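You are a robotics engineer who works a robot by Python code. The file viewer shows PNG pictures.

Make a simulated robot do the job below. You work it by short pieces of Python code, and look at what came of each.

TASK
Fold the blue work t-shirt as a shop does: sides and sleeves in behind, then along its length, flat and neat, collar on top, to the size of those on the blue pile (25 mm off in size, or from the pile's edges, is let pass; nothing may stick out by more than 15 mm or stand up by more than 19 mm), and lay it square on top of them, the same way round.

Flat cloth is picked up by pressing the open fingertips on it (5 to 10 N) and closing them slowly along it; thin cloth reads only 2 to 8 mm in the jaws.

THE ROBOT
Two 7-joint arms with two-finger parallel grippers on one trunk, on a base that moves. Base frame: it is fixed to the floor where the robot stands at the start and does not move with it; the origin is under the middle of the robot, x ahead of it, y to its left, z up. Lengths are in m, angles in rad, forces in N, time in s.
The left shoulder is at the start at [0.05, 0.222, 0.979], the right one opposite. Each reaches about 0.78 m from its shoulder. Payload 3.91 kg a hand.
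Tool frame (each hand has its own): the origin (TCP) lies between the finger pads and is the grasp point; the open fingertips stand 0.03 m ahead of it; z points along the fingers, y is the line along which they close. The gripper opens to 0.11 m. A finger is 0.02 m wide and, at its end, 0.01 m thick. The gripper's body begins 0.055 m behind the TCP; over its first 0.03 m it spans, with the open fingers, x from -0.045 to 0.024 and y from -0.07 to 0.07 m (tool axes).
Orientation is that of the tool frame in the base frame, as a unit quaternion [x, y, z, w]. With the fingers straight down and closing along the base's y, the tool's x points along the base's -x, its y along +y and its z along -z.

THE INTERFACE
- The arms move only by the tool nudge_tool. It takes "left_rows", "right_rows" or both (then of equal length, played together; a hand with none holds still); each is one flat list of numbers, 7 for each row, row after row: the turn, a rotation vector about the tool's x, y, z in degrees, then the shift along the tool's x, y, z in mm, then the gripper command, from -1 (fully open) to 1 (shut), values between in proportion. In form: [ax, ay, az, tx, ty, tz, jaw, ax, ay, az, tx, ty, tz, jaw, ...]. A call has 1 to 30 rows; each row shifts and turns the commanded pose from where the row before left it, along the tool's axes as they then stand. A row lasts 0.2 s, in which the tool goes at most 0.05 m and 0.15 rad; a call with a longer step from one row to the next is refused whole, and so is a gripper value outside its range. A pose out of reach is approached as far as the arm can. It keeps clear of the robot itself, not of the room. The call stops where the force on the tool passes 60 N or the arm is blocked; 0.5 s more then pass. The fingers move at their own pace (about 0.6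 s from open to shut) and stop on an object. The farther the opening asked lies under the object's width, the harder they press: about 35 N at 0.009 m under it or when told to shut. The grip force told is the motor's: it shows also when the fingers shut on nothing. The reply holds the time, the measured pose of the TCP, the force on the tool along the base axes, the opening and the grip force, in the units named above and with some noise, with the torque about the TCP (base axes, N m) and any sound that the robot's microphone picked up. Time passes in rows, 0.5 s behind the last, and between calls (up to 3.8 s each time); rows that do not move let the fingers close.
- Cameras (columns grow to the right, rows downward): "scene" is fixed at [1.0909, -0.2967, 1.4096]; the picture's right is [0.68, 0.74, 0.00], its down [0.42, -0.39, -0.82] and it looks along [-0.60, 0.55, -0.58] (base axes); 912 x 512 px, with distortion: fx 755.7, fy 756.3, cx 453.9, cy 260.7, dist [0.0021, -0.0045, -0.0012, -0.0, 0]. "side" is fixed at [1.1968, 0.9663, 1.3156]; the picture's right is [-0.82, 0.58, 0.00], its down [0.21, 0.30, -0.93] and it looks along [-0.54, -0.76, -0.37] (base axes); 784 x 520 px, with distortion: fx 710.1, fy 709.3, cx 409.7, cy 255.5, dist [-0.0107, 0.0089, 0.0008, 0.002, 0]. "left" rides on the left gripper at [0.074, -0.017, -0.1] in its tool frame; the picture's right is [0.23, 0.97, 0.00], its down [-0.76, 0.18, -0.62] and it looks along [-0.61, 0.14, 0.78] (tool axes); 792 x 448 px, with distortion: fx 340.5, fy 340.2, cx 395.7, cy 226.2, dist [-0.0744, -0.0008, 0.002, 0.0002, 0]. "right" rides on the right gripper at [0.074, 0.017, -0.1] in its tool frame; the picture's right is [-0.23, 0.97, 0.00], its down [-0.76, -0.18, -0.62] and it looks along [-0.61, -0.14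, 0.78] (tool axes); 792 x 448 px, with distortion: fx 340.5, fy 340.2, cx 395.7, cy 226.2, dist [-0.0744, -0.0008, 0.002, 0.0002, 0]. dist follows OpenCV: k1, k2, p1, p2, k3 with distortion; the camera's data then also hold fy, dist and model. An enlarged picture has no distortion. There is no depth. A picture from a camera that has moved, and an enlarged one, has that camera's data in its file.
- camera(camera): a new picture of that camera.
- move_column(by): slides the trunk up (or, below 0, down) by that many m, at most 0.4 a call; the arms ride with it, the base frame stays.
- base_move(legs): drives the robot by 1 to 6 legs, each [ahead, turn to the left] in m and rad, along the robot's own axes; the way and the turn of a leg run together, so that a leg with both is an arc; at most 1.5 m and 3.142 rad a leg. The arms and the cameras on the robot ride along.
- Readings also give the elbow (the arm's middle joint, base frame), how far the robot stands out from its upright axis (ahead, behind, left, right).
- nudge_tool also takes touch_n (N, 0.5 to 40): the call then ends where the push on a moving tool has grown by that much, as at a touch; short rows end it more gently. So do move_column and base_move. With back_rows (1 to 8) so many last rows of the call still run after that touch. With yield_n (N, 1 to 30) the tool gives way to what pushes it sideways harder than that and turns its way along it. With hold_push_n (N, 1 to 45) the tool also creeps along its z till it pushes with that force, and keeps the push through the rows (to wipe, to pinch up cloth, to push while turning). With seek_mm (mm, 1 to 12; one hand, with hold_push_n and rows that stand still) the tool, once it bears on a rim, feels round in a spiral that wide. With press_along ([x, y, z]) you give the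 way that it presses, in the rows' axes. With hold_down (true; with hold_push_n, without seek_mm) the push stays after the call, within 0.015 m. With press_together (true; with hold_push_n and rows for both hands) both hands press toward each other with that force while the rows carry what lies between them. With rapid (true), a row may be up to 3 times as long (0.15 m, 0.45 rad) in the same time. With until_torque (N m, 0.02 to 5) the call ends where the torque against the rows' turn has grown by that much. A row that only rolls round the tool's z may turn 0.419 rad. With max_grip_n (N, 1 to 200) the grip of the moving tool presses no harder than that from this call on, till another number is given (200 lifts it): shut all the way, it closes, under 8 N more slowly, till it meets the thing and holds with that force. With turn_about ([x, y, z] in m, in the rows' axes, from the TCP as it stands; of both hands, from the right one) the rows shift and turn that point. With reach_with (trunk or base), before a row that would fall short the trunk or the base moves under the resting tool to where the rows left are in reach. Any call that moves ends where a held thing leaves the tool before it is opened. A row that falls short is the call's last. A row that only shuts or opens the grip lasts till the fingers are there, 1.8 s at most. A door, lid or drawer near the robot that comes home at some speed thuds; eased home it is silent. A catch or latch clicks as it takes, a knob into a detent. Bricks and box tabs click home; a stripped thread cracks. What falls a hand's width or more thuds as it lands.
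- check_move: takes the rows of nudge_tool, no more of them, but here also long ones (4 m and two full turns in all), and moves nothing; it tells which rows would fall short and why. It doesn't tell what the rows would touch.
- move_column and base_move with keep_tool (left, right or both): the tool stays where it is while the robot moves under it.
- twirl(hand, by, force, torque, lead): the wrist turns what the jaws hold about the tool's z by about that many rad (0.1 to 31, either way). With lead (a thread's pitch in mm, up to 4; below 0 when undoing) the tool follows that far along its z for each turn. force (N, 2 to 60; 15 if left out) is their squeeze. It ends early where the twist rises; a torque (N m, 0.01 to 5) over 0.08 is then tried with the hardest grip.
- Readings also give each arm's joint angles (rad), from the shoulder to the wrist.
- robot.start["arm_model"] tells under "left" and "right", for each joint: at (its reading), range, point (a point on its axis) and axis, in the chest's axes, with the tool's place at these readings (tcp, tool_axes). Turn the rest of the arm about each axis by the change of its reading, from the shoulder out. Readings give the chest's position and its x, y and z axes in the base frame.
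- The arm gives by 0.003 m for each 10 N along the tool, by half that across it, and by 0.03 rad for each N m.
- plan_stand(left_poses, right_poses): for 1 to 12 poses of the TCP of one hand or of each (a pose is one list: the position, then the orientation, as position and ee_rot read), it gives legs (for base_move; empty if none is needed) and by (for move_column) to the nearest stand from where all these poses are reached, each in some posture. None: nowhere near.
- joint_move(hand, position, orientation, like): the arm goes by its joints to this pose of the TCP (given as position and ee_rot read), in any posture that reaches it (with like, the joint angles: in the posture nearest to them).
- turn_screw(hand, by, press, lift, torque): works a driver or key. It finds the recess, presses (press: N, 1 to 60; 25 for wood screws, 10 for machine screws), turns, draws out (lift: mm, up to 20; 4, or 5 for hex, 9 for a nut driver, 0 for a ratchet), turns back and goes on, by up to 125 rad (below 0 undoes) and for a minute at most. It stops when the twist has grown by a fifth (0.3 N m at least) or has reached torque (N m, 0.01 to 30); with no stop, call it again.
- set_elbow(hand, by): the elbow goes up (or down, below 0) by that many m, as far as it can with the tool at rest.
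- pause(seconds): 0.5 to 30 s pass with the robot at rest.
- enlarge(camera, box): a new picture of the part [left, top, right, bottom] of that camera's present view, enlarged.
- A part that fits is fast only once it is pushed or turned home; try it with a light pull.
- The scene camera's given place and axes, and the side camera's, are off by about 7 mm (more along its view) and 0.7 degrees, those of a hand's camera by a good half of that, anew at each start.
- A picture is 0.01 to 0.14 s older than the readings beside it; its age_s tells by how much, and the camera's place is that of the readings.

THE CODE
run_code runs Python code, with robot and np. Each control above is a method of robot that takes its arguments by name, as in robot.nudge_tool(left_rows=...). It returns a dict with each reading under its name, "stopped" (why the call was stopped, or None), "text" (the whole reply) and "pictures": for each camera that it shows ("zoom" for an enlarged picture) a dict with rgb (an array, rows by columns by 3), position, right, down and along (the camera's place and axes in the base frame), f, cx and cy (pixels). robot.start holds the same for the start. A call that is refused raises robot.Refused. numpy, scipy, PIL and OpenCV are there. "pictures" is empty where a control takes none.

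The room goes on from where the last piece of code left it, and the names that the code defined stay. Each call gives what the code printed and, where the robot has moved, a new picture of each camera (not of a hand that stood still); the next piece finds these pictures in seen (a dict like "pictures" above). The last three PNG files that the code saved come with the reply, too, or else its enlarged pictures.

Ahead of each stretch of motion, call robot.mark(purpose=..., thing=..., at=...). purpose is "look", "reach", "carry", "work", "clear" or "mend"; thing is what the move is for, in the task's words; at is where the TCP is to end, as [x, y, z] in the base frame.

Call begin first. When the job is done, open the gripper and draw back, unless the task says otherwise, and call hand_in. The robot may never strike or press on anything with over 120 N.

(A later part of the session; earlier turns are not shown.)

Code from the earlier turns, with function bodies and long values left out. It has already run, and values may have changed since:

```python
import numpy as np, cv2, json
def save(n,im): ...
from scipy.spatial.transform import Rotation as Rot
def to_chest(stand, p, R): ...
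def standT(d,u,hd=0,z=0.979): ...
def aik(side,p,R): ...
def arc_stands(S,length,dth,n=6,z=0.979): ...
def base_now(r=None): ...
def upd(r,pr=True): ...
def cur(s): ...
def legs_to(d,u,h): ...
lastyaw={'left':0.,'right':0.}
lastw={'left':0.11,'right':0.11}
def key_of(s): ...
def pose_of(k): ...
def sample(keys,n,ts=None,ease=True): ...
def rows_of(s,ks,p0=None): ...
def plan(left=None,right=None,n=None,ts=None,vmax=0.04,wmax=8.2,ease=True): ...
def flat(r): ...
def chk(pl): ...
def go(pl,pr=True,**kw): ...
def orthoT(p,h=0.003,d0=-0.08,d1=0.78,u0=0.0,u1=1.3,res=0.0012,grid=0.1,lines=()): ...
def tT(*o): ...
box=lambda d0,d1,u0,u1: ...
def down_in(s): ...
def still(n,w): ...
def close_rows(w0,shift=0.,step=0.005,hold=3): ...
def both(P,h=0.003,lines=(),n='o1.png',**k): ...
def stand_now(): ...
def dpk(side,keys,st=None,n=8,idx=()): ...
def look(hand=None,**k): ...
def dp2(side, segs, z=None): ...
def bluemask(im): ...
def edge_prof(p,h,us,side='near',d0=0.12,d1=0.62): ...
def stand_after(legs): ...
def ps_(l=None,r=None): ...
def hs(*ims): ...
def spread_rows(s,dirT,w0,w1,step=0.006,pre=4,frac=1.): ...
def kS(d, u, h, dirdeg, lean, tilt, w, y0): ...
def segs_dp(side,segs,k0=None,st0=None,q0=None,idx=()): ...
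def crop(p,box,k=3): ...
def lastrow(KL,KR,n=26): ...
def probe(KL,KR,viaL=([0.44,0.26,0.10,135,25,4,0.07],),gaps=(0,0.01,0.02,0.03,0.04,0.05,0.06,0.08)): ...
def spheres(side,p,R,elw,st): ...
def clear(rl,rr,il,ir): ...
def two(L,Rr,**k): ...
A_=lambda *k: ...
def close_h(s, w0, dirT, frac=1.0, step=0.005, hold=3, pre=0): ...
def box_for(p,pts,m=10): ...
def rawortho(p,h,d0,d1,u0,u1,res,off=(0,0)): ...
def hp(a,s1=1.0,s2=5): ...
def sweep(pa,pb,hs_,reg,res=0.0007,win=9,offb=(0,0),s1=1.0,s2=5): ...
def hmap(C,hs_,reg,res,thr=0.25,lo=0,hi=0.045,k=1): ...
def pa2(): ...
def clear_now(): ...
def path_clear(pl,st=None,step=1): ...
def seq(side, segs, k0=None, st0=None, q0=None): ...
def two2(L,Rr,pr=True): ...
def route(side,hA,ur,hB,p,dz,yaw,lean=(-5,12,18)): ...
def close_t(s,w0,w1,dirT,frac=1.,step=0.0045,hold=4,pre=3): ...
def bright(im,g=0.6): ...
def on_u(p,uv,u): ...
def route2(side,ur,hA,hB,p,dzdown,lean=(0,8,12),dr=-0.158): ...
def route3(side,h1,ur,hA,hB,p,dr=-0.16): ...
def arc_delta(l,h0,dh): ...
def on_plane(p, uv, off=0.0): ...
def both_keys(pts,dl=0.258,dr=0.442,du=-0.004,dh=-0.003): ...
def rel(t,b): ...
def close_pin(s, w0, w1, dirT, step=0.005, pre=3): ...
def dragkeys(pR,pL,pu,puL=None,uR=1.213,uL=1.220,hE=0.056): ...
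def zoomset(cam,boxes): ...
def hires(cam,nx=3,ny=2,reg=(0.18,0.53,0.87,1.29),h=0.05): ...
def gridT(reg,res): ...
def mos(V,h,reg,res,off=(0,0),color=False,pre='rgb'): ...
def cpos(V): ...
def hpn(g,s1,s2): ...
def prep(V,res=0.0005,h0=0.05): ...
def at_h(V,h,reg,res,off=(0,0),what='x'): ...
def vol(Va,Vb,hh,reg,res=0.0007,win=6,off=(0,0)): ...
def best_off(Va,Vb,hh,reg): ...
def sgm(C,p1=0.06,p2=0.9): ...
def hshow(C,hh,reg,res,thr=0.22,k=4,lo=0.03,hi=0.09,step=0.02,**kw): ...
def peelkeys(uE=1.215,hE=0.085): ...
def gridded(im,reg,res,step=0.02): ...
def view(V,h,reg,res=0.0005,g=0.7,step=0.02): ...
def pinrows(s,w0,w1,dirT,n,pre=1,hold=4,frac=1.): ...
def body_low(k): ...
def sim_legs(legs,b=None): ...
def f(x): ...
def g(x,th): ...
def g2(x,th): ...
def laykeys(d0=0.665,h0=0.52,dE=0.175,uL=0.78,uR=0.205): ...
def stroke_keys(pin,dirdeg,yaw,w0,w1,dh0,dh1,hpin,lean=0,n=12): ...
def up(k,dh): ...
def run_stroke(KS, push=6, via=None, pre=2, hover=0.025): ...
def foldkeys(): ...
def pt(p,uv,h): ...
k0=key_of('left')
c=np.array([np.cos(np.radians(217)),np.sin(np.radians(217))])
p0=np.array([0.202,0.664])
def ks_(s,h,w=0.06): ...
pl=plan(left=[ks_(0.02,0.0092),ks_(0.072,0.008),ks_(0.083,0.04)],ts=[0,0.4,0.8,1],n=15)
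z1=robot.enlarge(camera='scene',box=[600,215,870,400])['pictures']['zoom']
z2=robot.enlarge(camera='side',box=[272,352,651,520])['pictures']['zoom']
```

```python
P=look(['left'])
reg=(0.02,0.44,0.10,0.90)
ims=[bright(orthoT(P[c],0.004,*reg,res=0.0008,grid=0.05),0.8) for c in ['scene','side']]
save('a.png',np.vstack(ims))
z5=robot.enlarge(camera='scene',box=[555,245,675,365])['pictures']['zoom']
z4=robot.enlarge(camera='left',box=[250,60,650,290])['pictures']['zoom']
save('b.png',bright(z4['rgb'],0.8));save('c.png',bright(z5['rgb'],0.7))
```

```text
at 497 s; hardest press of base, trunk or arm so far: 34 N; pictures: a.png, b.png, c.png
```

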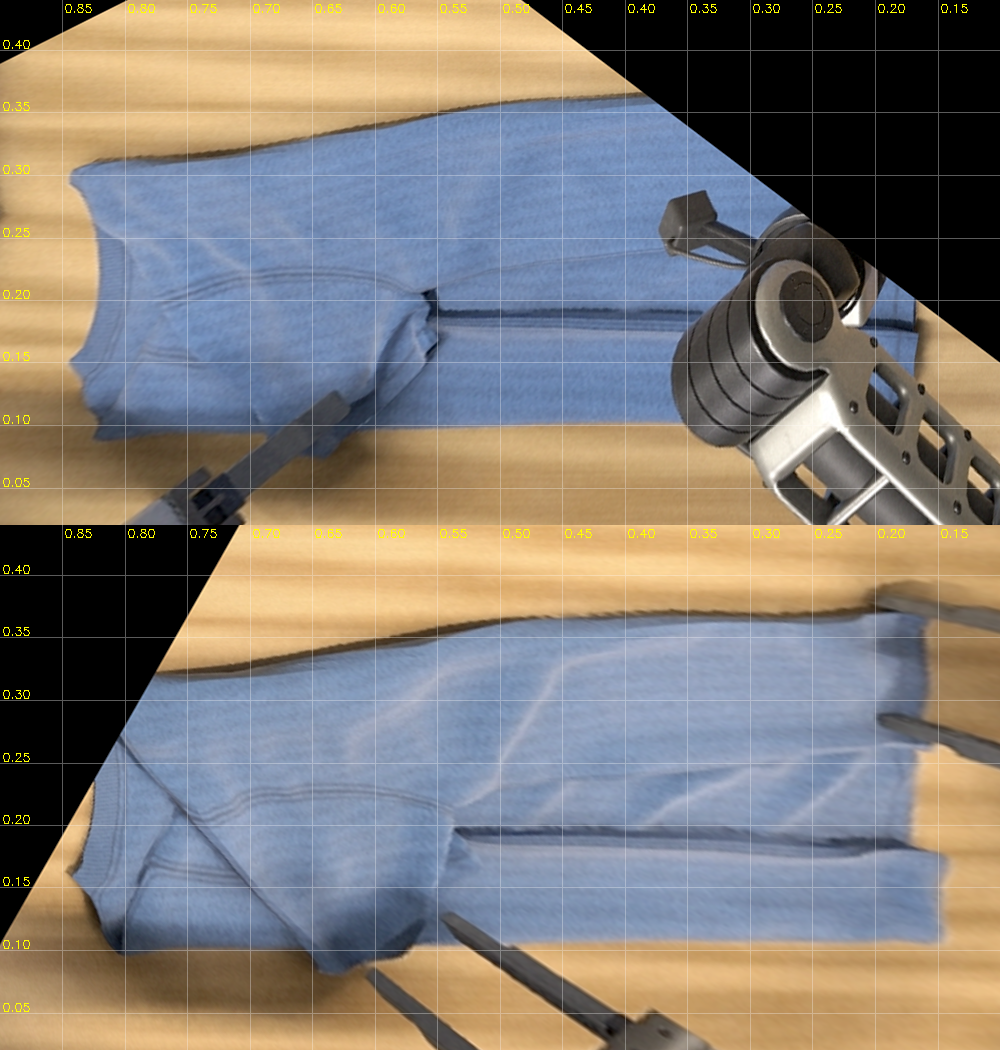

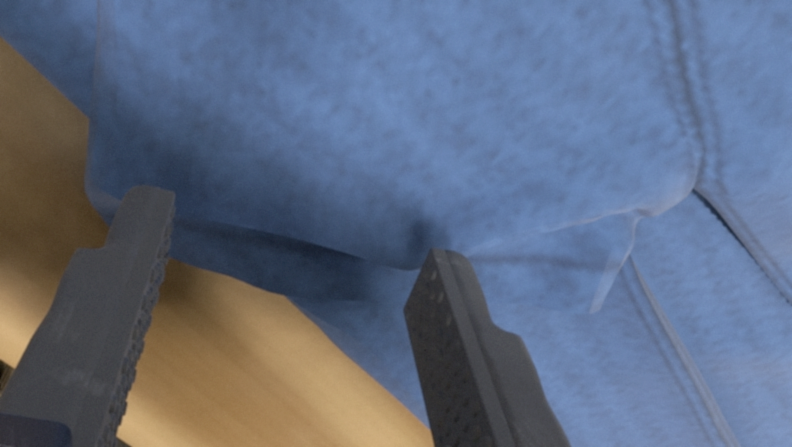

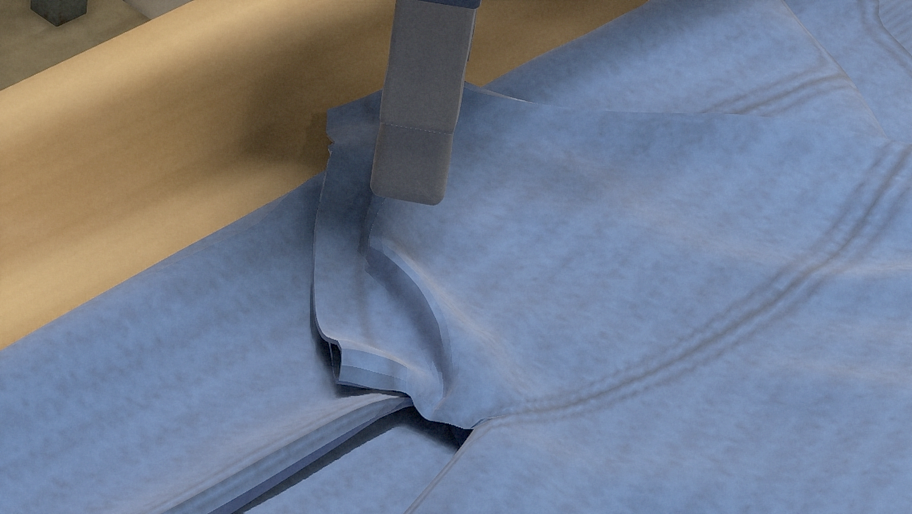

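```python
def keys2(pin,movs,dh,hpin,yawoff):
    out=[]
    for m,x in zip(movs,np.broadcast_to(dh,len(movs))):
        v=np.array(m)-np.array(pin);sep=np.linalg.norm(v);ang=np.degrees(np.arctan2(v[1],v[0]));p=(np.array(m)+np.array(pin))/2
        out.append(kS(p[0],p[1],hpin+x/2,ang,0,-np.degrees(np.arcsin(x/sep)),min(0.11,sep-0.01),ang+yawoff))
    return out
pin=(0.215,0.80);movs=np.linspace((0.262,0.787),(0.335,0.797),13)
K=keys2(pin,movs,0.0017,0.0025,270)
print(np.round(K[0],3),np.round(K[-1],3))
pl=plan(left=[[0.18,0.69,0.055,235,0,0,0.05],up(K[0],0.035)])
print(chk(pl),path_clear(pl)[-1])
robot.mark(purpose='mend',thing='far side flap of the blue t-shirt',at=[float(x) for x in pose_of(K[-1])[0]])
r=go(pl)
P=look(['left'])
reg=(0.08,0.40,0.62,0.88)
save('a.png',hs(*[gridded(bright(orthoT(P[c],0.005,*reg,res=0.0005,grid=0),0.8),reg,0.0005,0.02) for c in ['left','scene']]))
```

```text
[  0.238   0.794   0.003 254.539   1.926  -0.533   0.039] [  0.275   0.798   0.003 268.568   0.811  -0.02    0.11 ]
check 7 every row is in reach
every row is in reach (0.306, 'body-upper')
t 498.8 stopped None base [-0.106  0.48   0.074] chest z 0.9859
  left tip [0.2382 0.7943 0.0379] w 0.0375 g 0.0 F [-0.8, 1.0, 1.0] q [1.993, 1.347, -1.765, 2.159, -1.389, 1.672, 2.115]
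  right tip [0.3351 0.1803 0.0031] w 0.0849 g 0.2 F [-2.4, 3.9, 6.2] q [1.59, 1.068, -1.471, 1.768, -1.531, 1.682, -0.864]
at 499 s; hardest press of base, trunk or arm so far: 34 N; pictures: scene, left, side, a.png
```

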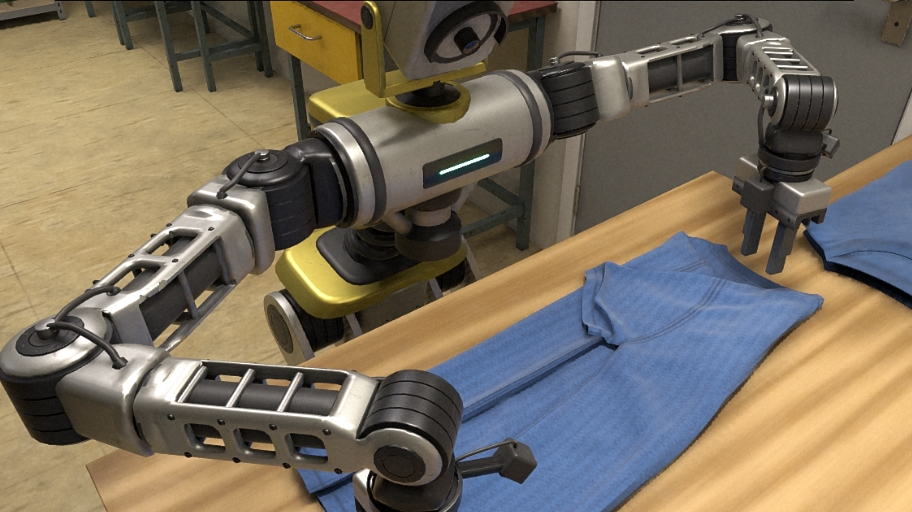

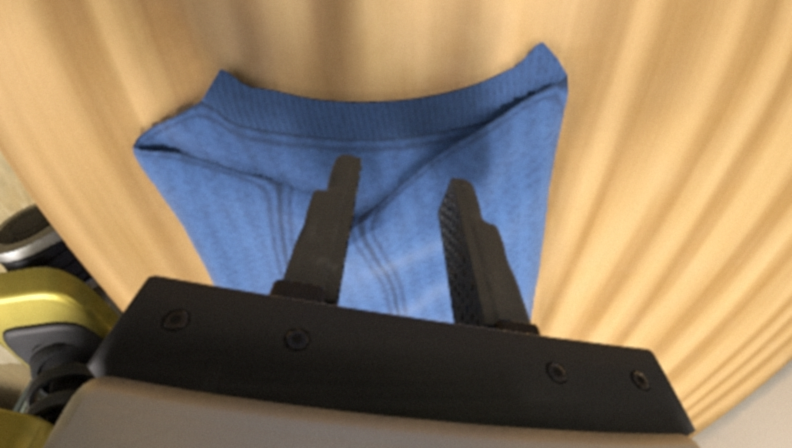

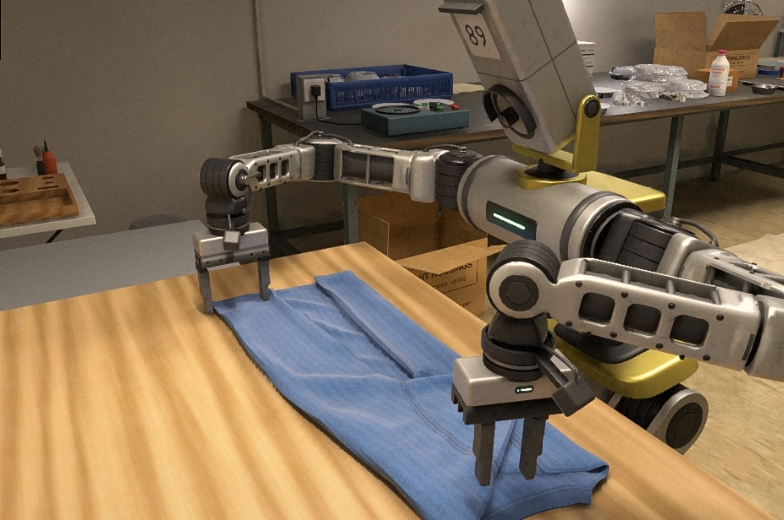

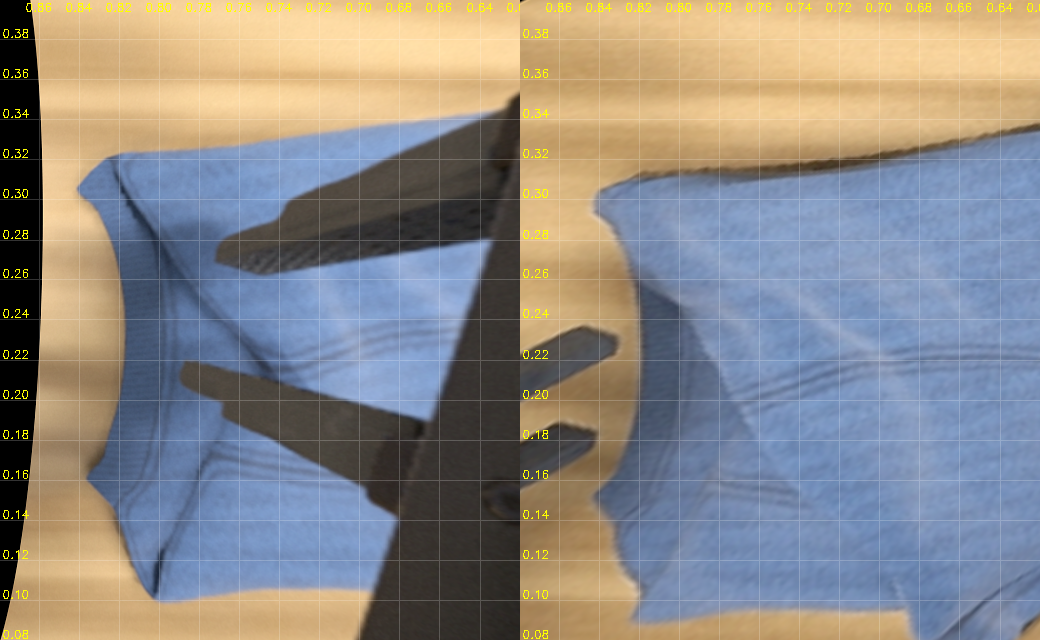

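```python
pin=(0.225,0.789);movs=np.linspace((0.269,0.775),(0.3448,0.784),15)
K=keys2(pin,movs,0.0017,0.0025,270)
print(np.round(K[0],3),np.round(K[-1],3))
pl=plan(left=[up(K[0],0.012),K[0]],ts=[0,0.6,1],n=5);r=go(pl,pr=False)
rows=still(2,K[0][6])+flat(rows_of('left',K[1:],pose_of(K[0])))+still(1,K[-1][6])
r=robot.nudge_tool(left_rows=rows,hold_push_n=6,press_along=[float(x) for x in down_in('left')]);lastw['left']=K[-1][6];lastyaw['left']=K[-1][3];upd(r)
P=look(['left'])
reg=(0.02,0.44,0.10,0.90)
ims=[bright(orthoT(P[c],0.004,*reg,res=0.0008,grid=0.05),0.8) for c in ['scene','side']]
save('a.png',np.vstack(ims))
```

```text
[  0.247   0.782   0.003 252.35    2.011  -0.64    0.036] [  0.285   0.786   0.003 267.61    0.812  -0.034   0.11 ]
t 504.4 stopped None base [-0.106  0.48   0.074] chest z 0.9861
  left tip [0.2844 0.7859 0.0023] w 0.1094 g 0.0 F [-3.2, 1.4, 6.5] q [1.927, 1.199, -1.864, 2.002, -1.452, 1.541, 2.306]
  right tip [0.3349 0.1802 0.0032] w 0.0846 g 0.0 F [-2.0, 4.0, 5.6] q [1.588, 1.068, -1.471, 1.768, -1.532, 1.681, -0.864]
at 504 s; hardest press of base, trunk or arm so far: 34 N; pictures: scene, left, side, a.png
```

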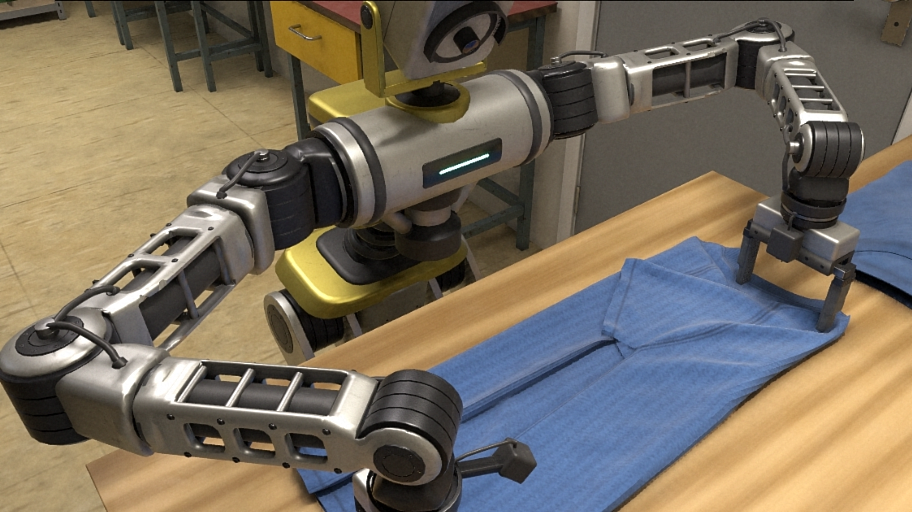

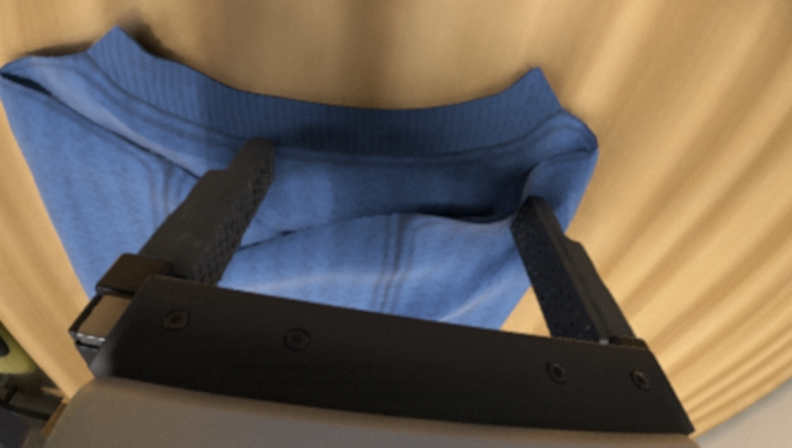

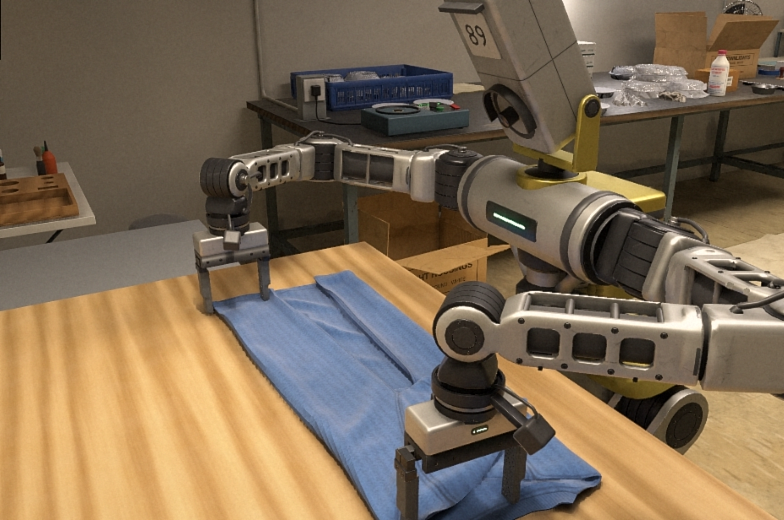

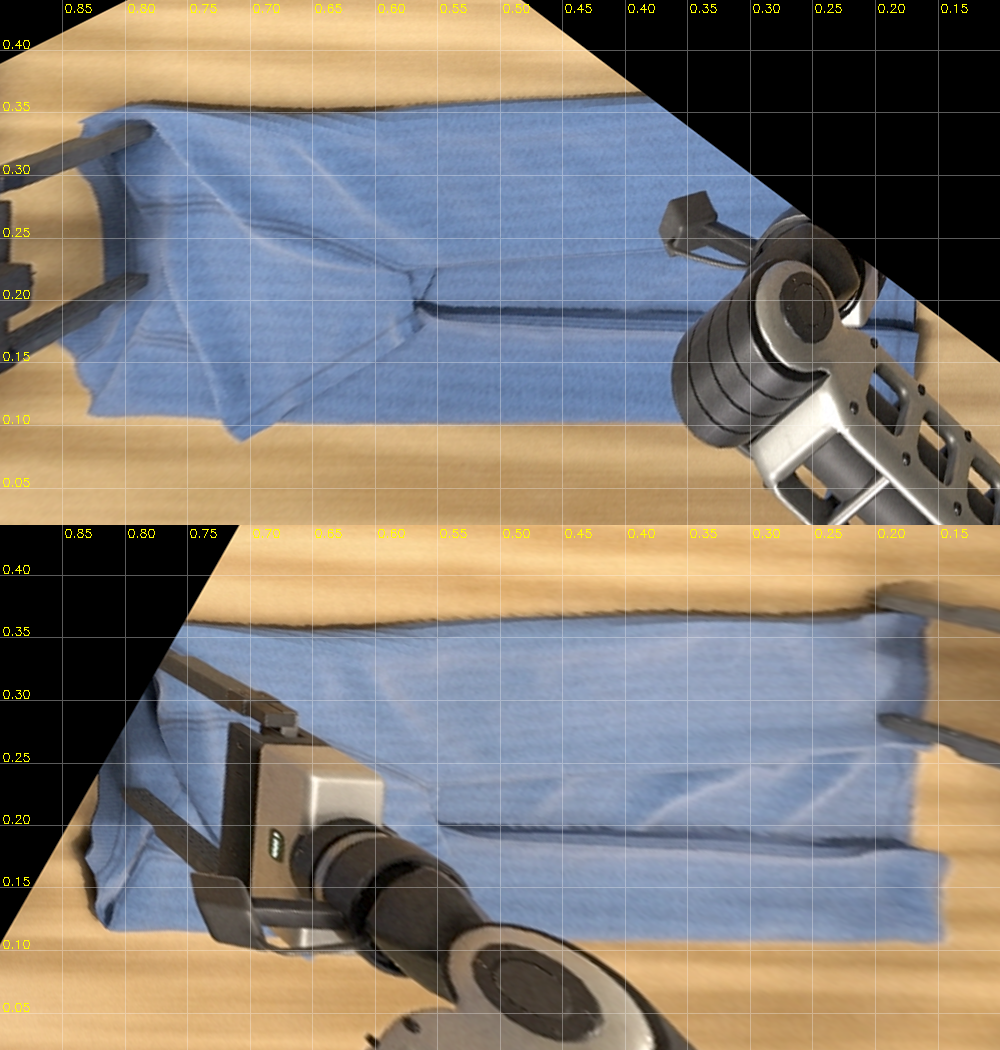

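```python
reg=(0.06,0.40,0.52,0.88)
z1=robot.enlarge(camera='scene',box=[585,215,870,410])['pictures']['zoom']
a=gridded(bright(orthoT(P['left'],0.004,*reg,res=0.0005,grid=0),0.7),reg,0.0005,0.02)
b=gridded(bright(orthoT(z1,0.004,*reg,res=0.0005,grid=0),0.8),reg,0.0005,0.02)
save('a.png',a);save('b.png',b);save('c.png',bright(z1['rgb'],0.8))
```

```text
at 504 s; hardest press of base, trunk or arm so far: 34 N; pictures: a.png, b.png, c.png
```

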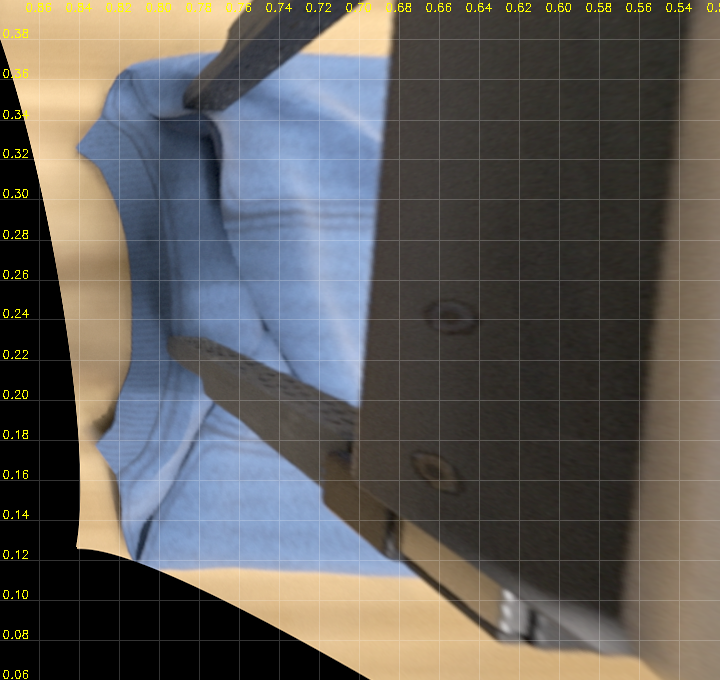

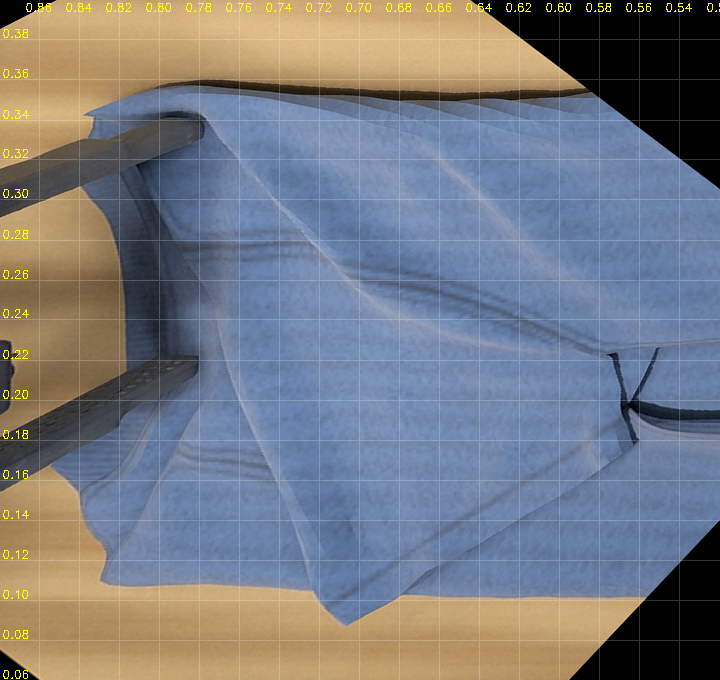

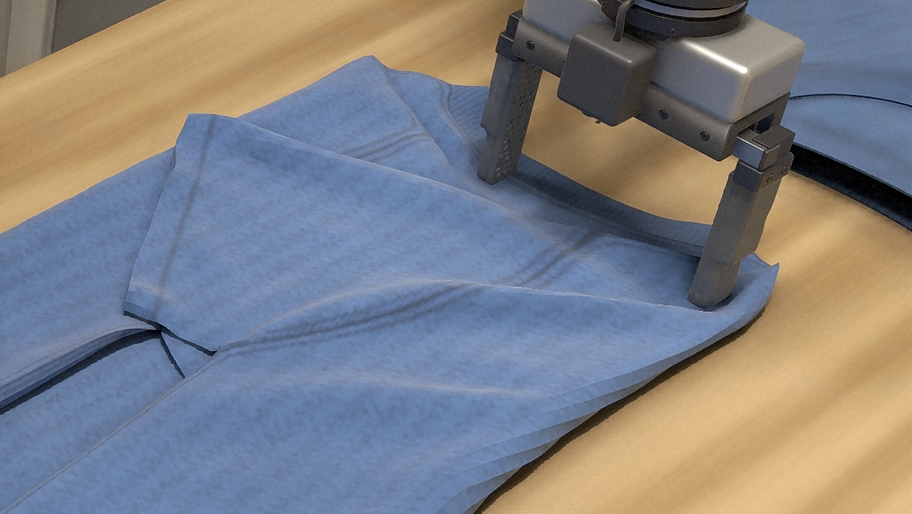

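```python
pin=(0.262,0.787);movs=np.linspace((0.333,0.740),(0.368,0.738),9)
K=keys2(pin,movs,0.0019,0.0022,270)
print(np.round(K[0],3),np.round(K[-1],3))
k0=key_of('left')
robot.mark(purpose='mend',thing='far side flap of the blue t-shirt',at=[float(x) for x in pose_of(K[-1])[0]])
r=run_stroke({'left':K},push=6,via={'left':[up(list(k0),0.03)]},hover=0.028)
P=look(['left'])
reg=(0.02,0.44,0.10,0.90)
ims=[bright(orthoT(P[c],0.004,*reg,res=0.0008,grid=0.05),0.8) for c in ['scene','side']]
save('a.png',np.vstack(ims))
z1=robot.enlarge(camera='scene',box=[585,215,870,410])['pictures']['zoom'];save('c.png',bright(z1['rgb'],0.8))
```

```text
[  0.298   0.764   0.003 236.497   1.066  -0.706   0.075] [  0.315   0.762   0.003 245.191   0.846  -0.391   0.107]
t 511.5 stopped None base [-0.106  0.48   0.074] chest z 0.9869
  left tip [0.3149 0.7627 0.0023] w 0.106 g 0.0 F [-3.0, -0.2, 5.8] q [1.873, 1.072, -1.826, 1.887, -1.433, 1.52, 1.927]
  right tip [0.3348 0.1799 0.0032] w 0.0846 g 0.0 F [-2.0, 3.9, 5.5] q [1.588, 1.068, -1.471, 1.768, -1.534, 1.679, -0.864]
at 512 s; hardest press of base, trunk or arm so far: 34 N; pictures: scene, left, side, a.png, c.png
```

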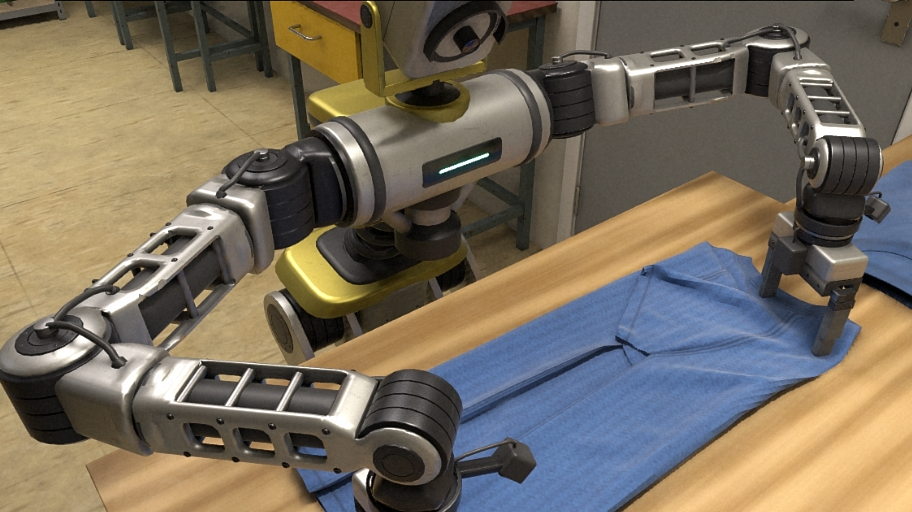

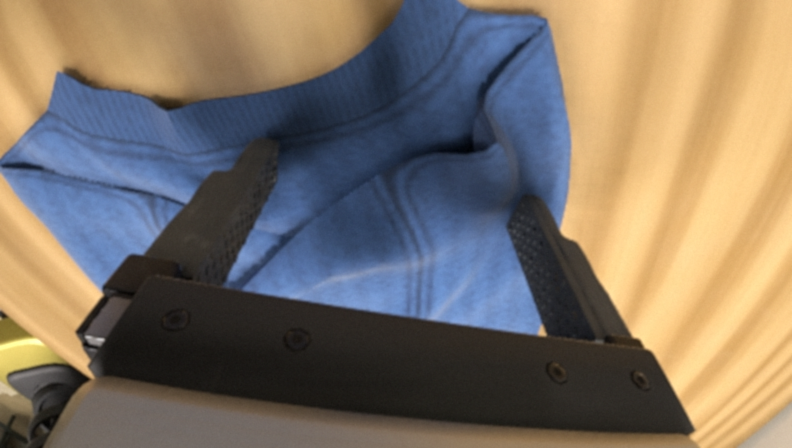

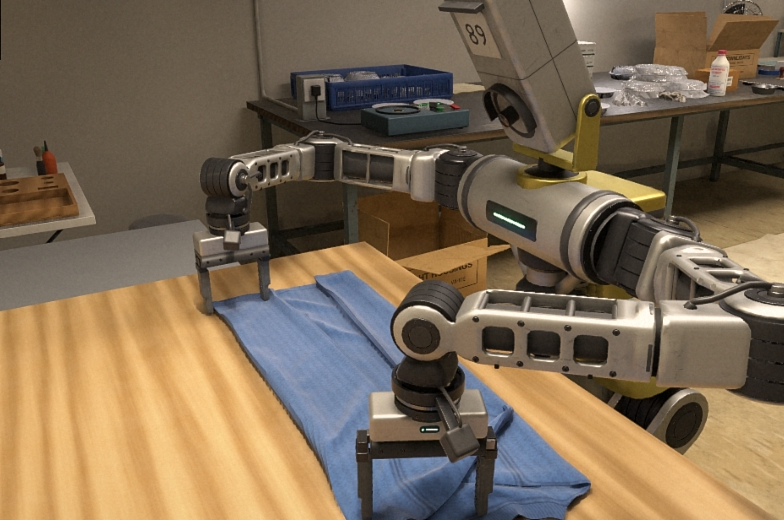

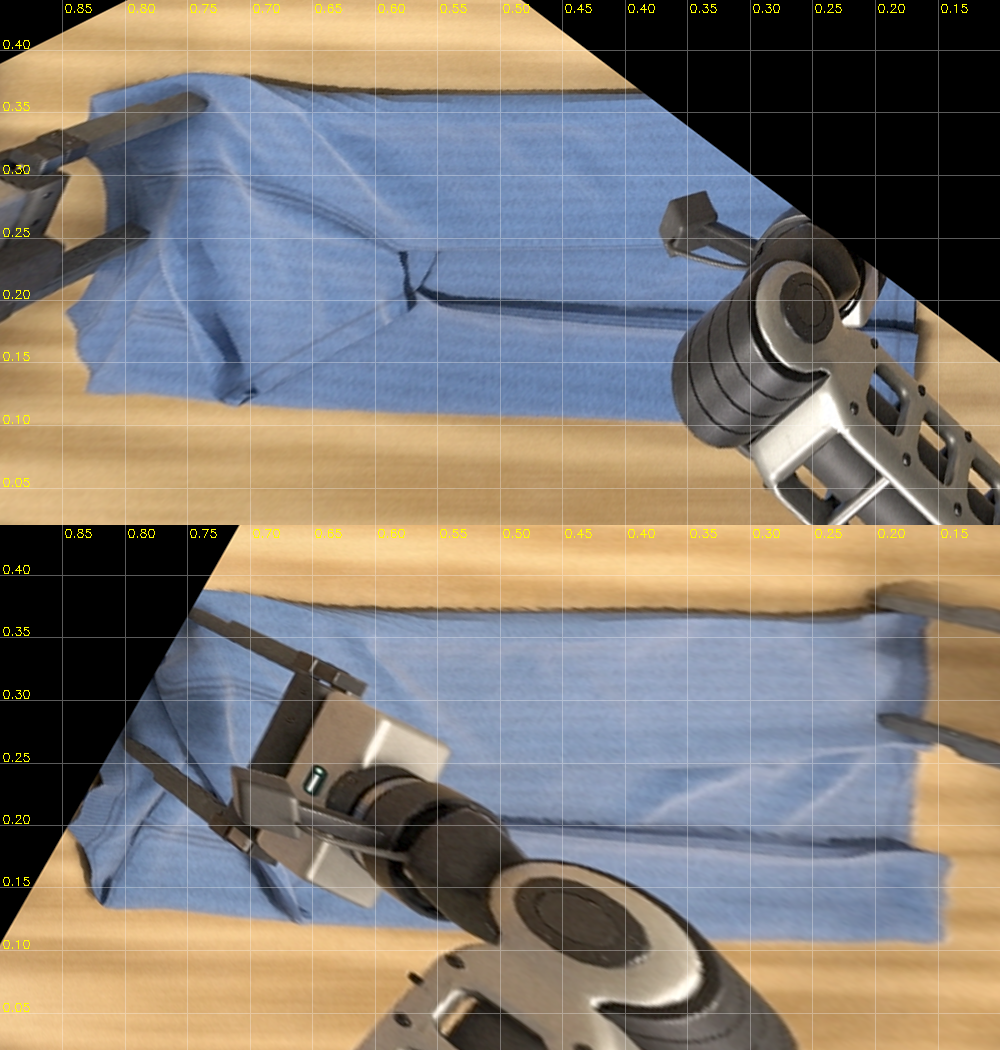

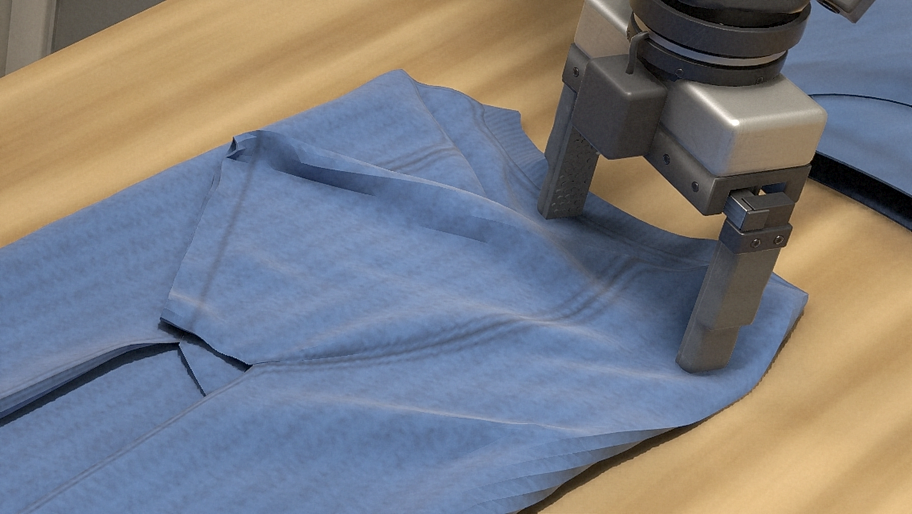

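```python
def hemkeys(dl=0.147,dr=0.321,uS=0.222,uE=0.752,shift=0.022,pdl=(8,8),pdr=(-3,10),pul=-20,pur=14,H=0.17):
    L=[];R_=[]
    for f,h in[(0,0.003),(0.03,0.045),(0.18,0.75*H),(0.5,H),(0.82,0.62*H),(1,0.02)]:
        u=uS+(uE-uS)*f
        L.append([dl+shift*f,u,h,180,pdl[0]+(pdl[1]-pdl[0])*f,pul*f,0]);R_.append([dr+shift*f,u,h,-180,pdr[0]+(pdr[1]-pdr[0])*f,pur*f,0])
    return L,R_
for kw in [dict(),dict(pur=0,pdr=(-3,15),pdl=(8,12)),dict(pur=20,pdr=(-3,5),pdl=(8,3),pul=-25)]:
    L,R_=hemkeys(**kw)
    kl=key_of('left');kr=key_of('right')
    a,b=two2([('arm',[up(list(kl),0.06),[0.2,0.5,0.12,200,5,0,0]]),('arm',[up(L[0],0.05),L[0]])]+[('arm',[k]) for k in L[1:]],[('arm',[up(list(kr),0.04),[0.33,0.19,0.06,-150,0,0,0]]),('arm',[up(R_[0],0.05),R_[0]])]+[('arm',[k]) for k in R_[1:]])
```

```text
L fail none 0.486 seg 1
   R fail none 0.549 seg 6
   L fail none 0.486 seg 1
   R fail none 0.554 seg 6
   L fail none 0.486 seg 1
   R fail none 0.559 seg 6
at 512 s; hardest press of base, trunk or arm so far: 34 N; pictures: none, as the robot has not moved
```

```python
o=aik('left',*to_chest(stand_now(),*cur('left')));print([np.shape(x) for x in o])
```

```text
[(36, 7), (36,), (36, 3), ()]
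at 512 s; hardest press of base, trunk or arm so far: 34 N; pictures: none, as the robot has not moved
```

```python
def mg(side,k,st):
    Q,m,el,D=aik(side,*to_chest(st,*pose_of(list(k[:6])+[0])))
    return (round(float(m.max()),2) if len(m) else -1,round(float(D),2))
z=stand_now()[3]
for stT in [(-0.106,0.48,0),(-0.17,0.48,-15),(-0.17,0.48,-35),(-0.17,0.47,15),(-0.17,0.47,30),(-0.19,0.46,45)]:
    st=standT(*stT,z);print(stT)
    print('  start Lnear',[mg('left',[0.147,0.2,0.003,180,p,0],st) for p in(-20,0,20)],'Rfar',[mg('right',[0.321,0.2,0.003,-180,p,0],st) for p in(-10,0,20)])
    print('  start Lfar ',[mg('left',[0.321,0.2,0.003,180,p,0],st) for p in(0,15,30)],'Rnear',[mg('right',[0.147,0.2,0.003,-180,p,0],st) for p in(0,15,35)])
    print('  end   Lnear',[mg('left',[0.169,0.76,0.02,180,p,q],st) for p,q in((0,0),(15,-20),(30,-20))],'Rfar',[mg('right',[0.343,0.76,0.02,-180,p,q],st) for p,q in((0,0),(15,0),(10,20))])
    print('  end   Lfar ',[mg('left',[0.343,0.76,0.02,180,p,q],st) for p,q in((0,0),(0,-20),(20,-20))],'Rnear',[mg('right',[0.169,0.76,0.02,-180,p,q],st) for p,q in((0,0),(-15,0),(0,25))])
```

```text
(-0.106, 0.48, 0)
  start Lnear [(-1, 0.57), (-1, 0.54), (-1, 0.52)] Rfar [(0.46, 0.42), (0.55, 0.38), (0.34, 0.31)]
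  start Lfar  [(-1, 0.63), (-1, 0.6), (-1, 0.57)] Rnear [(-1, 0.21), (-1, 0.16), (-1, 0.1)]
  end   Lnear [(0.07, 0.24), (-1, 0.22), (-1, 0.18)] Rfar [(-1, 0.64), (-1, 0.61), (-1, 0.56)]
  end   Lfar  [(0.51, 0.41), (0.62, 0.42), (0.52, 0.35)] Rnear [(-1, 0.55), (-1, 0.58), (0.04, 0.47)]
(-0.17, 0.48, -15)
  start Lnear [(-1, 0.56), (0.02, 0.53), (-1, 0.5)] Rfar [(0.44, 0.54), (0.56, 0.5), (0.74, 0.43)]
  start Lfar  [(-1, 0.62), (-1, 0.58), (0.01, 0.55)] Rnear [(0.44, 0.33), (0.21, 0.28), (-1, 0.21)]
  end   Lnear [(0.12, 0.25), (0.06, 0.24), (-1, 0.2)] Rfar [(-1, 0.73), (-1, 0.69), (-1, 0.65)]
  end   Lfar  [(0.5, 0.42), (0.62, 0.44), (0.59, 0.37)] Rnear [(-1, 0.62), (-1, 0.65), (-1, 0.54)]
(-0.17, 0.48, -35)
  start Lnear [(0.55, 0.49), (0.49, 0.46), (0.37, 0.44)] Rfar [(-1, 0.62), (0.1, 0.58), (0.51, 0.51)]
  start Lfar  [(0.52, 0.54), (0.55, 0.51), (0.51, 0.48)] Rnear [(0.63, 0.41), (0.53, 0.35), (0.25, 0.29)]
  end   Lnear [(0.0, 0.22), (0.05, 0.23), (-1, 0.21)] Rfar [(-1, 0.78), (-1, 0.73), (-1, 0.7)]
  end   Lfar  [(0.54, 0.37), (0.65, 0.4), (0.46, 0.34)] Rnear [(-1, 0.65), (-1, 0.69), (-1, 0.58)]
(-0.17, 0.47, 15)
  start Lnear [(-1, 0.64), (-1, 0.6), (-1, 0.56)] Rfar [(0.42, 0.43), (0.53, 0.39), (0.38, 0.32)]
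  start Lfar  [(-1, 0.71), (-1, 0.67), (-1, 0.63)] Rnear [(0.02, 0.23), (-1, 0.17), (-1, 0.11)]
  end   Lnear [(0.55, 0.36), (0.41, 0.32), (0.21, 0.28)] Rfar [(-1, 0.64), (-1, 0.61), (0.19, 0.56)]
  end   Lfar  [(0.55, 0.53), (0.57, 0.54), (0.85, 0.47)] Rnear [(-1, 0.55), (-1, 0.57), (0.34, 0.46)]
(-0.17, 0.47, 30)
  start Lnear [(-1, 0.67), (-1, 0.62), (-1, 0.58)] Rfar [(0.57, 0.39), (0.53, 0.35), (0.24, 0.28)]
  start Lfar  [(-1, 0.74), (-1, 0.7), (-1, 0.66)] Rnear [(-1, 0.2), (-1, 0.15), (-1, 0.11)]
  end   Lnear [(0.61, 0.42), (0.65, 0.38), (0.44, 0.33)] Rfar [(0.19, 0.58), (0.36, 0.55), (0.66, 0.5)]
  end   Lfar  [(-1, 0.59), (-1, 0.6), (0.67, 0.53)] Rnear [(0.36, 0.5), (0.39, 0.52), (0.67, 0.41)]
(-0.19, 0.46, 45)
  start Lnear [(-1, 0.7), (-1, 0.65), (-1, 0.59)] Rfar [(0.66, 0.38), (0.51, 0.35), (0.23, 0.28)]
  start Lfar  [(-1, 0.78), (-1, 0.73), (-1, 0.69)] Rnear [(-1, 0.2), (-1, 0.17), (-1, 0.14)]
  end   Lnear [(0.46, 0.5), (0.74, 0.46), (0.8, 0.41)] Rfar [(0.53, 0.54), (0.58, 0.51), (0.79, 0.46)]
  end   Lfar  [(-1, 0.67), (-1, 0.68), (-1, 0.61)] Rnear [(0.63, 0.46), (0.6, 0.48), (0.6, 0.37)]
at 512 s; hardest press of base, trunk or arm so far: 34 N; pictures: none, as the robot has not moved
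```

```python
leg=[[-0.072,float(np.radians(-32))]];s=sim_legs(leg);print(s[-1].round(3),s[:,3].min().round(4))
def hemk(f,h,pdl,pdr,pul,pur,dl=0.147,dr=0.321,uS=0.222,uE=0.752,shift=0.022):
    u=uS+(uE-uS)*f;return [dl+shift*f,u,h,180,pdl,pul,0],[dr+shift*f,u,h,-180,pdr,pur,0]
kl=key_of('left');kr=key_of('right')
def trial(P1,P2,bT=tuple(s[-1][:3]),turn=64):
    K1=[hemk(*p) for p in P1];K2=[hemk(*p) for p in P2]
    L=[('arm',[up(list(kl),0.05),[0.25,0.70,0.09,200,10,0,0]]),('goto',bT),('arm',[up(K1[0][0],0.05),K1[0][0]])]+[('arm',[k[0]]) for k in K1[1:]]+[('keep',(0,turn/2)),('keep',(0,turn/2))]+[('arm',[k[0]]) for k in K2]
    R_=[('arm',[up(list(kr),0.05),[0.36,0.30,0.09,-130,5,0,0]]),('goto',bT),('arm',[up(K1[0][1],0.05),K1[0][1]])]+[('arm',[k[1]]) for k in K1[1:]]+[('keep',(0,turn/2)),('keep',(0,turn/2))]+[('arm',[k[1]]) for k in K2]
    return two2(L,R_)
for pl_,pr_,f in [(20,20,0.5),(30,28,0.5),(30,28,0.44),(35,30,0.56)]:
    print(pl_,pr_,f)
    a,b=trial([(0,0.003,20,18,0,0),(0.18,0.13,(20+pl_)/2,(18+pr_)/2,0,0),(f,0.18,pl_,pr_,0,0)],[(0.82,0.11,20,15,-8,-3),(1,0.02,20,15,-15,-5)])
```

```text
[ -0.174   0.5   -31.926   0.012] 0.0085
20 20 0.5
   L 0.19 [0.29 0.28j4] [0.29 0.28j4] [0.45 0.29j2] [0.39 0.40j6] [0.28 0.24j4] [0.37 0.48j1] [0.45 0.19j2] [0.36 0.57j4] [0.36 0.55j4]
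   R fail none 0.56 seg 4
30 28 0.5
   L 0.16 [0.29 0.28j4] [0.29 0.28j4] [0.45 0.29j2] [0.38 0.35j6] [0.26 0.16j4] [0.34 0.49j1] [0.42 0.23j2] [0.36 0.57j4] [0.36 0.54j3]
   R fail none 0.552 seg 4
30 28 0.44
   L 0.14 [0.29 0.28j4] [0.29 0.28j4] [0.45 0.29j2] [0.38 0.35j6] [0.28 0.24j4] [0.37 0.43j1] [0.43 0.14j2] [0.36 0.57j4] [0.36 0.55j4]
   R 0.04 [0.42 0.52j6] [0.42 0.52j6] [0.51 0.55j2] [0.51 0.38j2] [0.54 0.04j2] [0.44 0.58j6] [0.33 0.18j6] [0.46 0.45j6] [0.53 0.47j2]
   clr 0.278body-body 0.278body-body -0.023wrist-fore -0.004cam-fore -0.004cam-fore -0.003cam-wrist -0.003cam-wrist 0.026cam-wrist 0.031cam-wrist
35 30 0.56
   L 0.04 [0.29 0.28j4] [0.29 0.28j4] [0.45 0.29j2] [0.38 0.32j6] [0.23 0.04j4] [0.31 0.35j4] [0.39 0.34j2] [0.36 0.57j4] [0.36 0.55j4]
   R fail none 0.547 seg 4
at 512 s; hardest press of base, trunk or arm so far: 34 N; pictures: none, as the robot has not moved
```

```python
import itertools
def pair(kl,kr,st):
    o=[]
    for side,k in(('left',kl),('right',kr)):
        p,R=pose_of(list(k[:6])+[0]);Q,m,el,D=aik(side,*to_chest(st,p,R))
        if not len(m): return None
        good=np.where(m>=min(m.max(),0.3)*0.6)[0];Rz=Rot.from_euler('z',st[2]).as_matrix()
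        # worst case over the postures with fair margin is too strict; take the best-margin one
        i=m.argmax();o.append((spheres(side,p,R,Rz@el[i]+np.array([st[0],st[1],st[3]]),st),m[i],D,Q[i]))
    A,B=o[0][0],o[1][0];Dm=np.linalg.norm(A[0][:,None]-B[0][None],axis=2)-A[1][:,None]-B[1][None];i,j=np.unravel_index(Dm.argmin(),Dm.shape)
    return dict(c=Dm.min(),w=A[2][i]+'-'+B[2][j],m=(o[0][1],o[1][1]),D=(o[0][2],o[1][2]))
def best(pl_,pr_,sts,pus=((0,0),),yl=180,yr=-180,pdl=range(0,51,5),pdr=range(-10,41,5),top=2):
    res=[]
    for a,b,(ul,ur) in itertools.product(pdl,pdr,pus):
        rs=[pair([*pl_,yl,a,ul],[*pr_,yr,b,ur],st) for st in sts]
        if any(r is None for r in rs): continue
        c=min(r['c'] for r in rs);m=min(min(r['m']) for r in rs);Dx=max(max(r['D']) for r in rs)
        res.append((round(min(c/0.035,m/0.3,(0.585-Dx)/0.025,1.2)-0.002*(abs(a)+abs(b)),2),a,b,ul,ur,round(c,3),round(m,2),round(Dx,3),min(rs,key=lambda r:r['c'])['w']))
    return sorted(res,reverse=True)[:top]
S_=lambda h,d=-0.174,u=0.5,z_=z:standT(d,u,h,z_)
print('Lnear pinch',best((0.145,0.2,0.003),(0.325,0.2,0.003),[S_(-32)]))
print('Lnear pinch 25',best((0.145,0.2,0.003),(0.325,0.2,0.003),[S_(-25)]))
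print('apex',best((0.155,0.45,0.18),(0.335,0.45,0.18),[S_(-25),S_(0),S_(25)],pus=((0,0),(-10,10),(-15,0))))
print('end',best((0.167,0.752,0.02),(0.347,0.752,0.02),[S_(32)],pus=((-15,-15),(-25,-10),(-30,-25))))
```

```text
Lnear pinch [(np.float64(-0.03), 50, 30, 0, 0, np.float64(0.004), np.float64(0.05), np.float64(0.472), 'wrist-upper'), (np.float64(-0.04), 50, 35, 0, 0, np.float64(0.005), np.float64(0.05), np.float64(0.464), 'cam-fore')]
Lnear pinch 25 [(np.float64(0.02), 35, 20, 0, 0, np.float64(0.005), np.float64(0.04), np.float64(0.483), 'wrist-fore'), (np.float64(0.01), 35, 25, 0, 0, np.float64(0.006), np.float64(0.04), np.float64(0.483), 'wrist-fore')]
apex [(np.float64(0.77), 25, 25, -10, 10, np.float64(0.032), np.float64(0.26), np.float64(0.52), 'cam-wrist'), (np.float64(0.66), 15, 20, -10, 10, np.float64(0.032), np.float64(0.22), np.float64(0.539), 'cam-wrist')]
end [(1.12, 25, 15, -25, -10, np.float64(0.051), np.float64(0.39), np.float64(0.546), 'cam-wrist'), (1.11, 30, 15, -25, -10, np.float64(0.061), np.float64(0.39), np.float64(0.546), 'cam-wrist')]
at 512 s; hardest press of base, trunk or arm so far: 34 N; pictures: none, as the robot has not moved
```

```python
def fmt(r): return [tuple(float(x) if not isinstance(x,str) else x for x in t) for t in r]
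for h in(-25,-32): print('pinch',h,fmt(best((0.322,0.2,0.003),(0.148,0.2,0.003),[S_(h)],pdl=range(-10,41,5),pdr=range(0,46,5))))
for u,hs_ in((0.40,(-30,0)),(0.47,(-30,0,15)),(0.55,(-30,0,20))):
    print('apex',u,fmt(best((0.333,u,0.18),(0.159,u,0.18),[S_(h) for h in hs_],pus=((0,0),(-10,10),(-15,0),(-20,15)),pdl=range(-10,31,5),pdr=range(0,41,5))))
for h in(10,15,20,25,30): print('end',h,fmt(best((0.344,0.752,0.02),(0.17,0.752,0.02),[S_(h)],pus=((-15,0),(-15,10),(-25,10),(-20,20),(-30,-10),(0,20)),pdl=range(-10,31,5),pdr=range(0,41,5))))
```

```text
pinch -25 [(0.5, 20.0, 30.0, 0.0, 0.0, 0.027, 0.18, 0.557, 'wrist-cam'), (0.43, 15.0, 20.0, 0.0, 0.0, 0.023, 0.15, 0.567, 'wrist-cam')]
pinch -32 [(1.13, 10.0, 25.0, 0.0, 0.0, 0.053, 0.37, 0.551, 'wrist-cam'), (1.12, 10.0, 20.0, 0.0, 0.0, 0.041, 0.38, 0.551, 'wrist-cam')]
apex 0.4 [(1.17, 5.0, 10.0, -20.0, 15.0, 0.051, 0.38, 0.541, 'body-cam'), (1.16, 10.0, 10.0, -20.0, 15.0, 0.043, 0.41, 0.526, 'body-cam')]
apex 0.47 [(0.96, 15.0, 10.0, -20.0, 15.0, 0.035, 0.31, 0.532, 'body-cam'), (0.82, 20.0, 25.0, -15.0, 0.0, 0.036, 0.27, 0.523, 'wrist-cam')]
apex 0.55 [(0.83, 10.0, 20.0, -20.0, 15.0, 0.067, 0.27, 0.546, 'body-cam'), (0.82, 15.0, 20.0, -20.0, 15.0, 0.059, 0.27, 0.528, 'body-cam')]
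end 10 [(1.01, 0.0, 0.0, -20.0, 20.0, 0.041, 0.3, 0.519, 'body-cam'), (1.0, -5.0, 0.0, -20.0, 20.0, 0.049, 0.3, 0.537, 'body-cam')]
end 15 [(1.19, 0.0, 5.0, -20.0, 20.0, 0.052, 0.4, 0.538, 'body-cam'), (1.18, 5.0, 5.0, -20.0, 20.0, 0.044, 0.4, 0.52, 'body-cam')]
end 20 [(1.18, 5.0, 5.0, -20.0, 20.0, 0.044, 0.5, 0.539, 'body-cam'), (1.17, 5.0, 10.0, -15.0, 10.0, 0.043, 0.37, 0.536, 'fore-wrist')]
end 25 [(1.16, 10.0, 10.0, -20.0, 20.0, 0.047, 0.59, 0.541, 'body-cam'), (1.16, 10.0, 10.0, -25.0, 10.0, 0.043, 0.47, 0.544, 'body-cam')]
end 30 [(1.14, 15.0, 15.0, -20.0, 20.0, 0.052, 0.53, 0.542, 'body-cam'), (1.14, 15.0, 15.0, -25.0, 10.0, 0.043, 0.54, 0.546, 'fore-body')]
at 512 s; hardest press of base, trunk or arm so far: 34 N; pictures: none, as the robot has not moved
```

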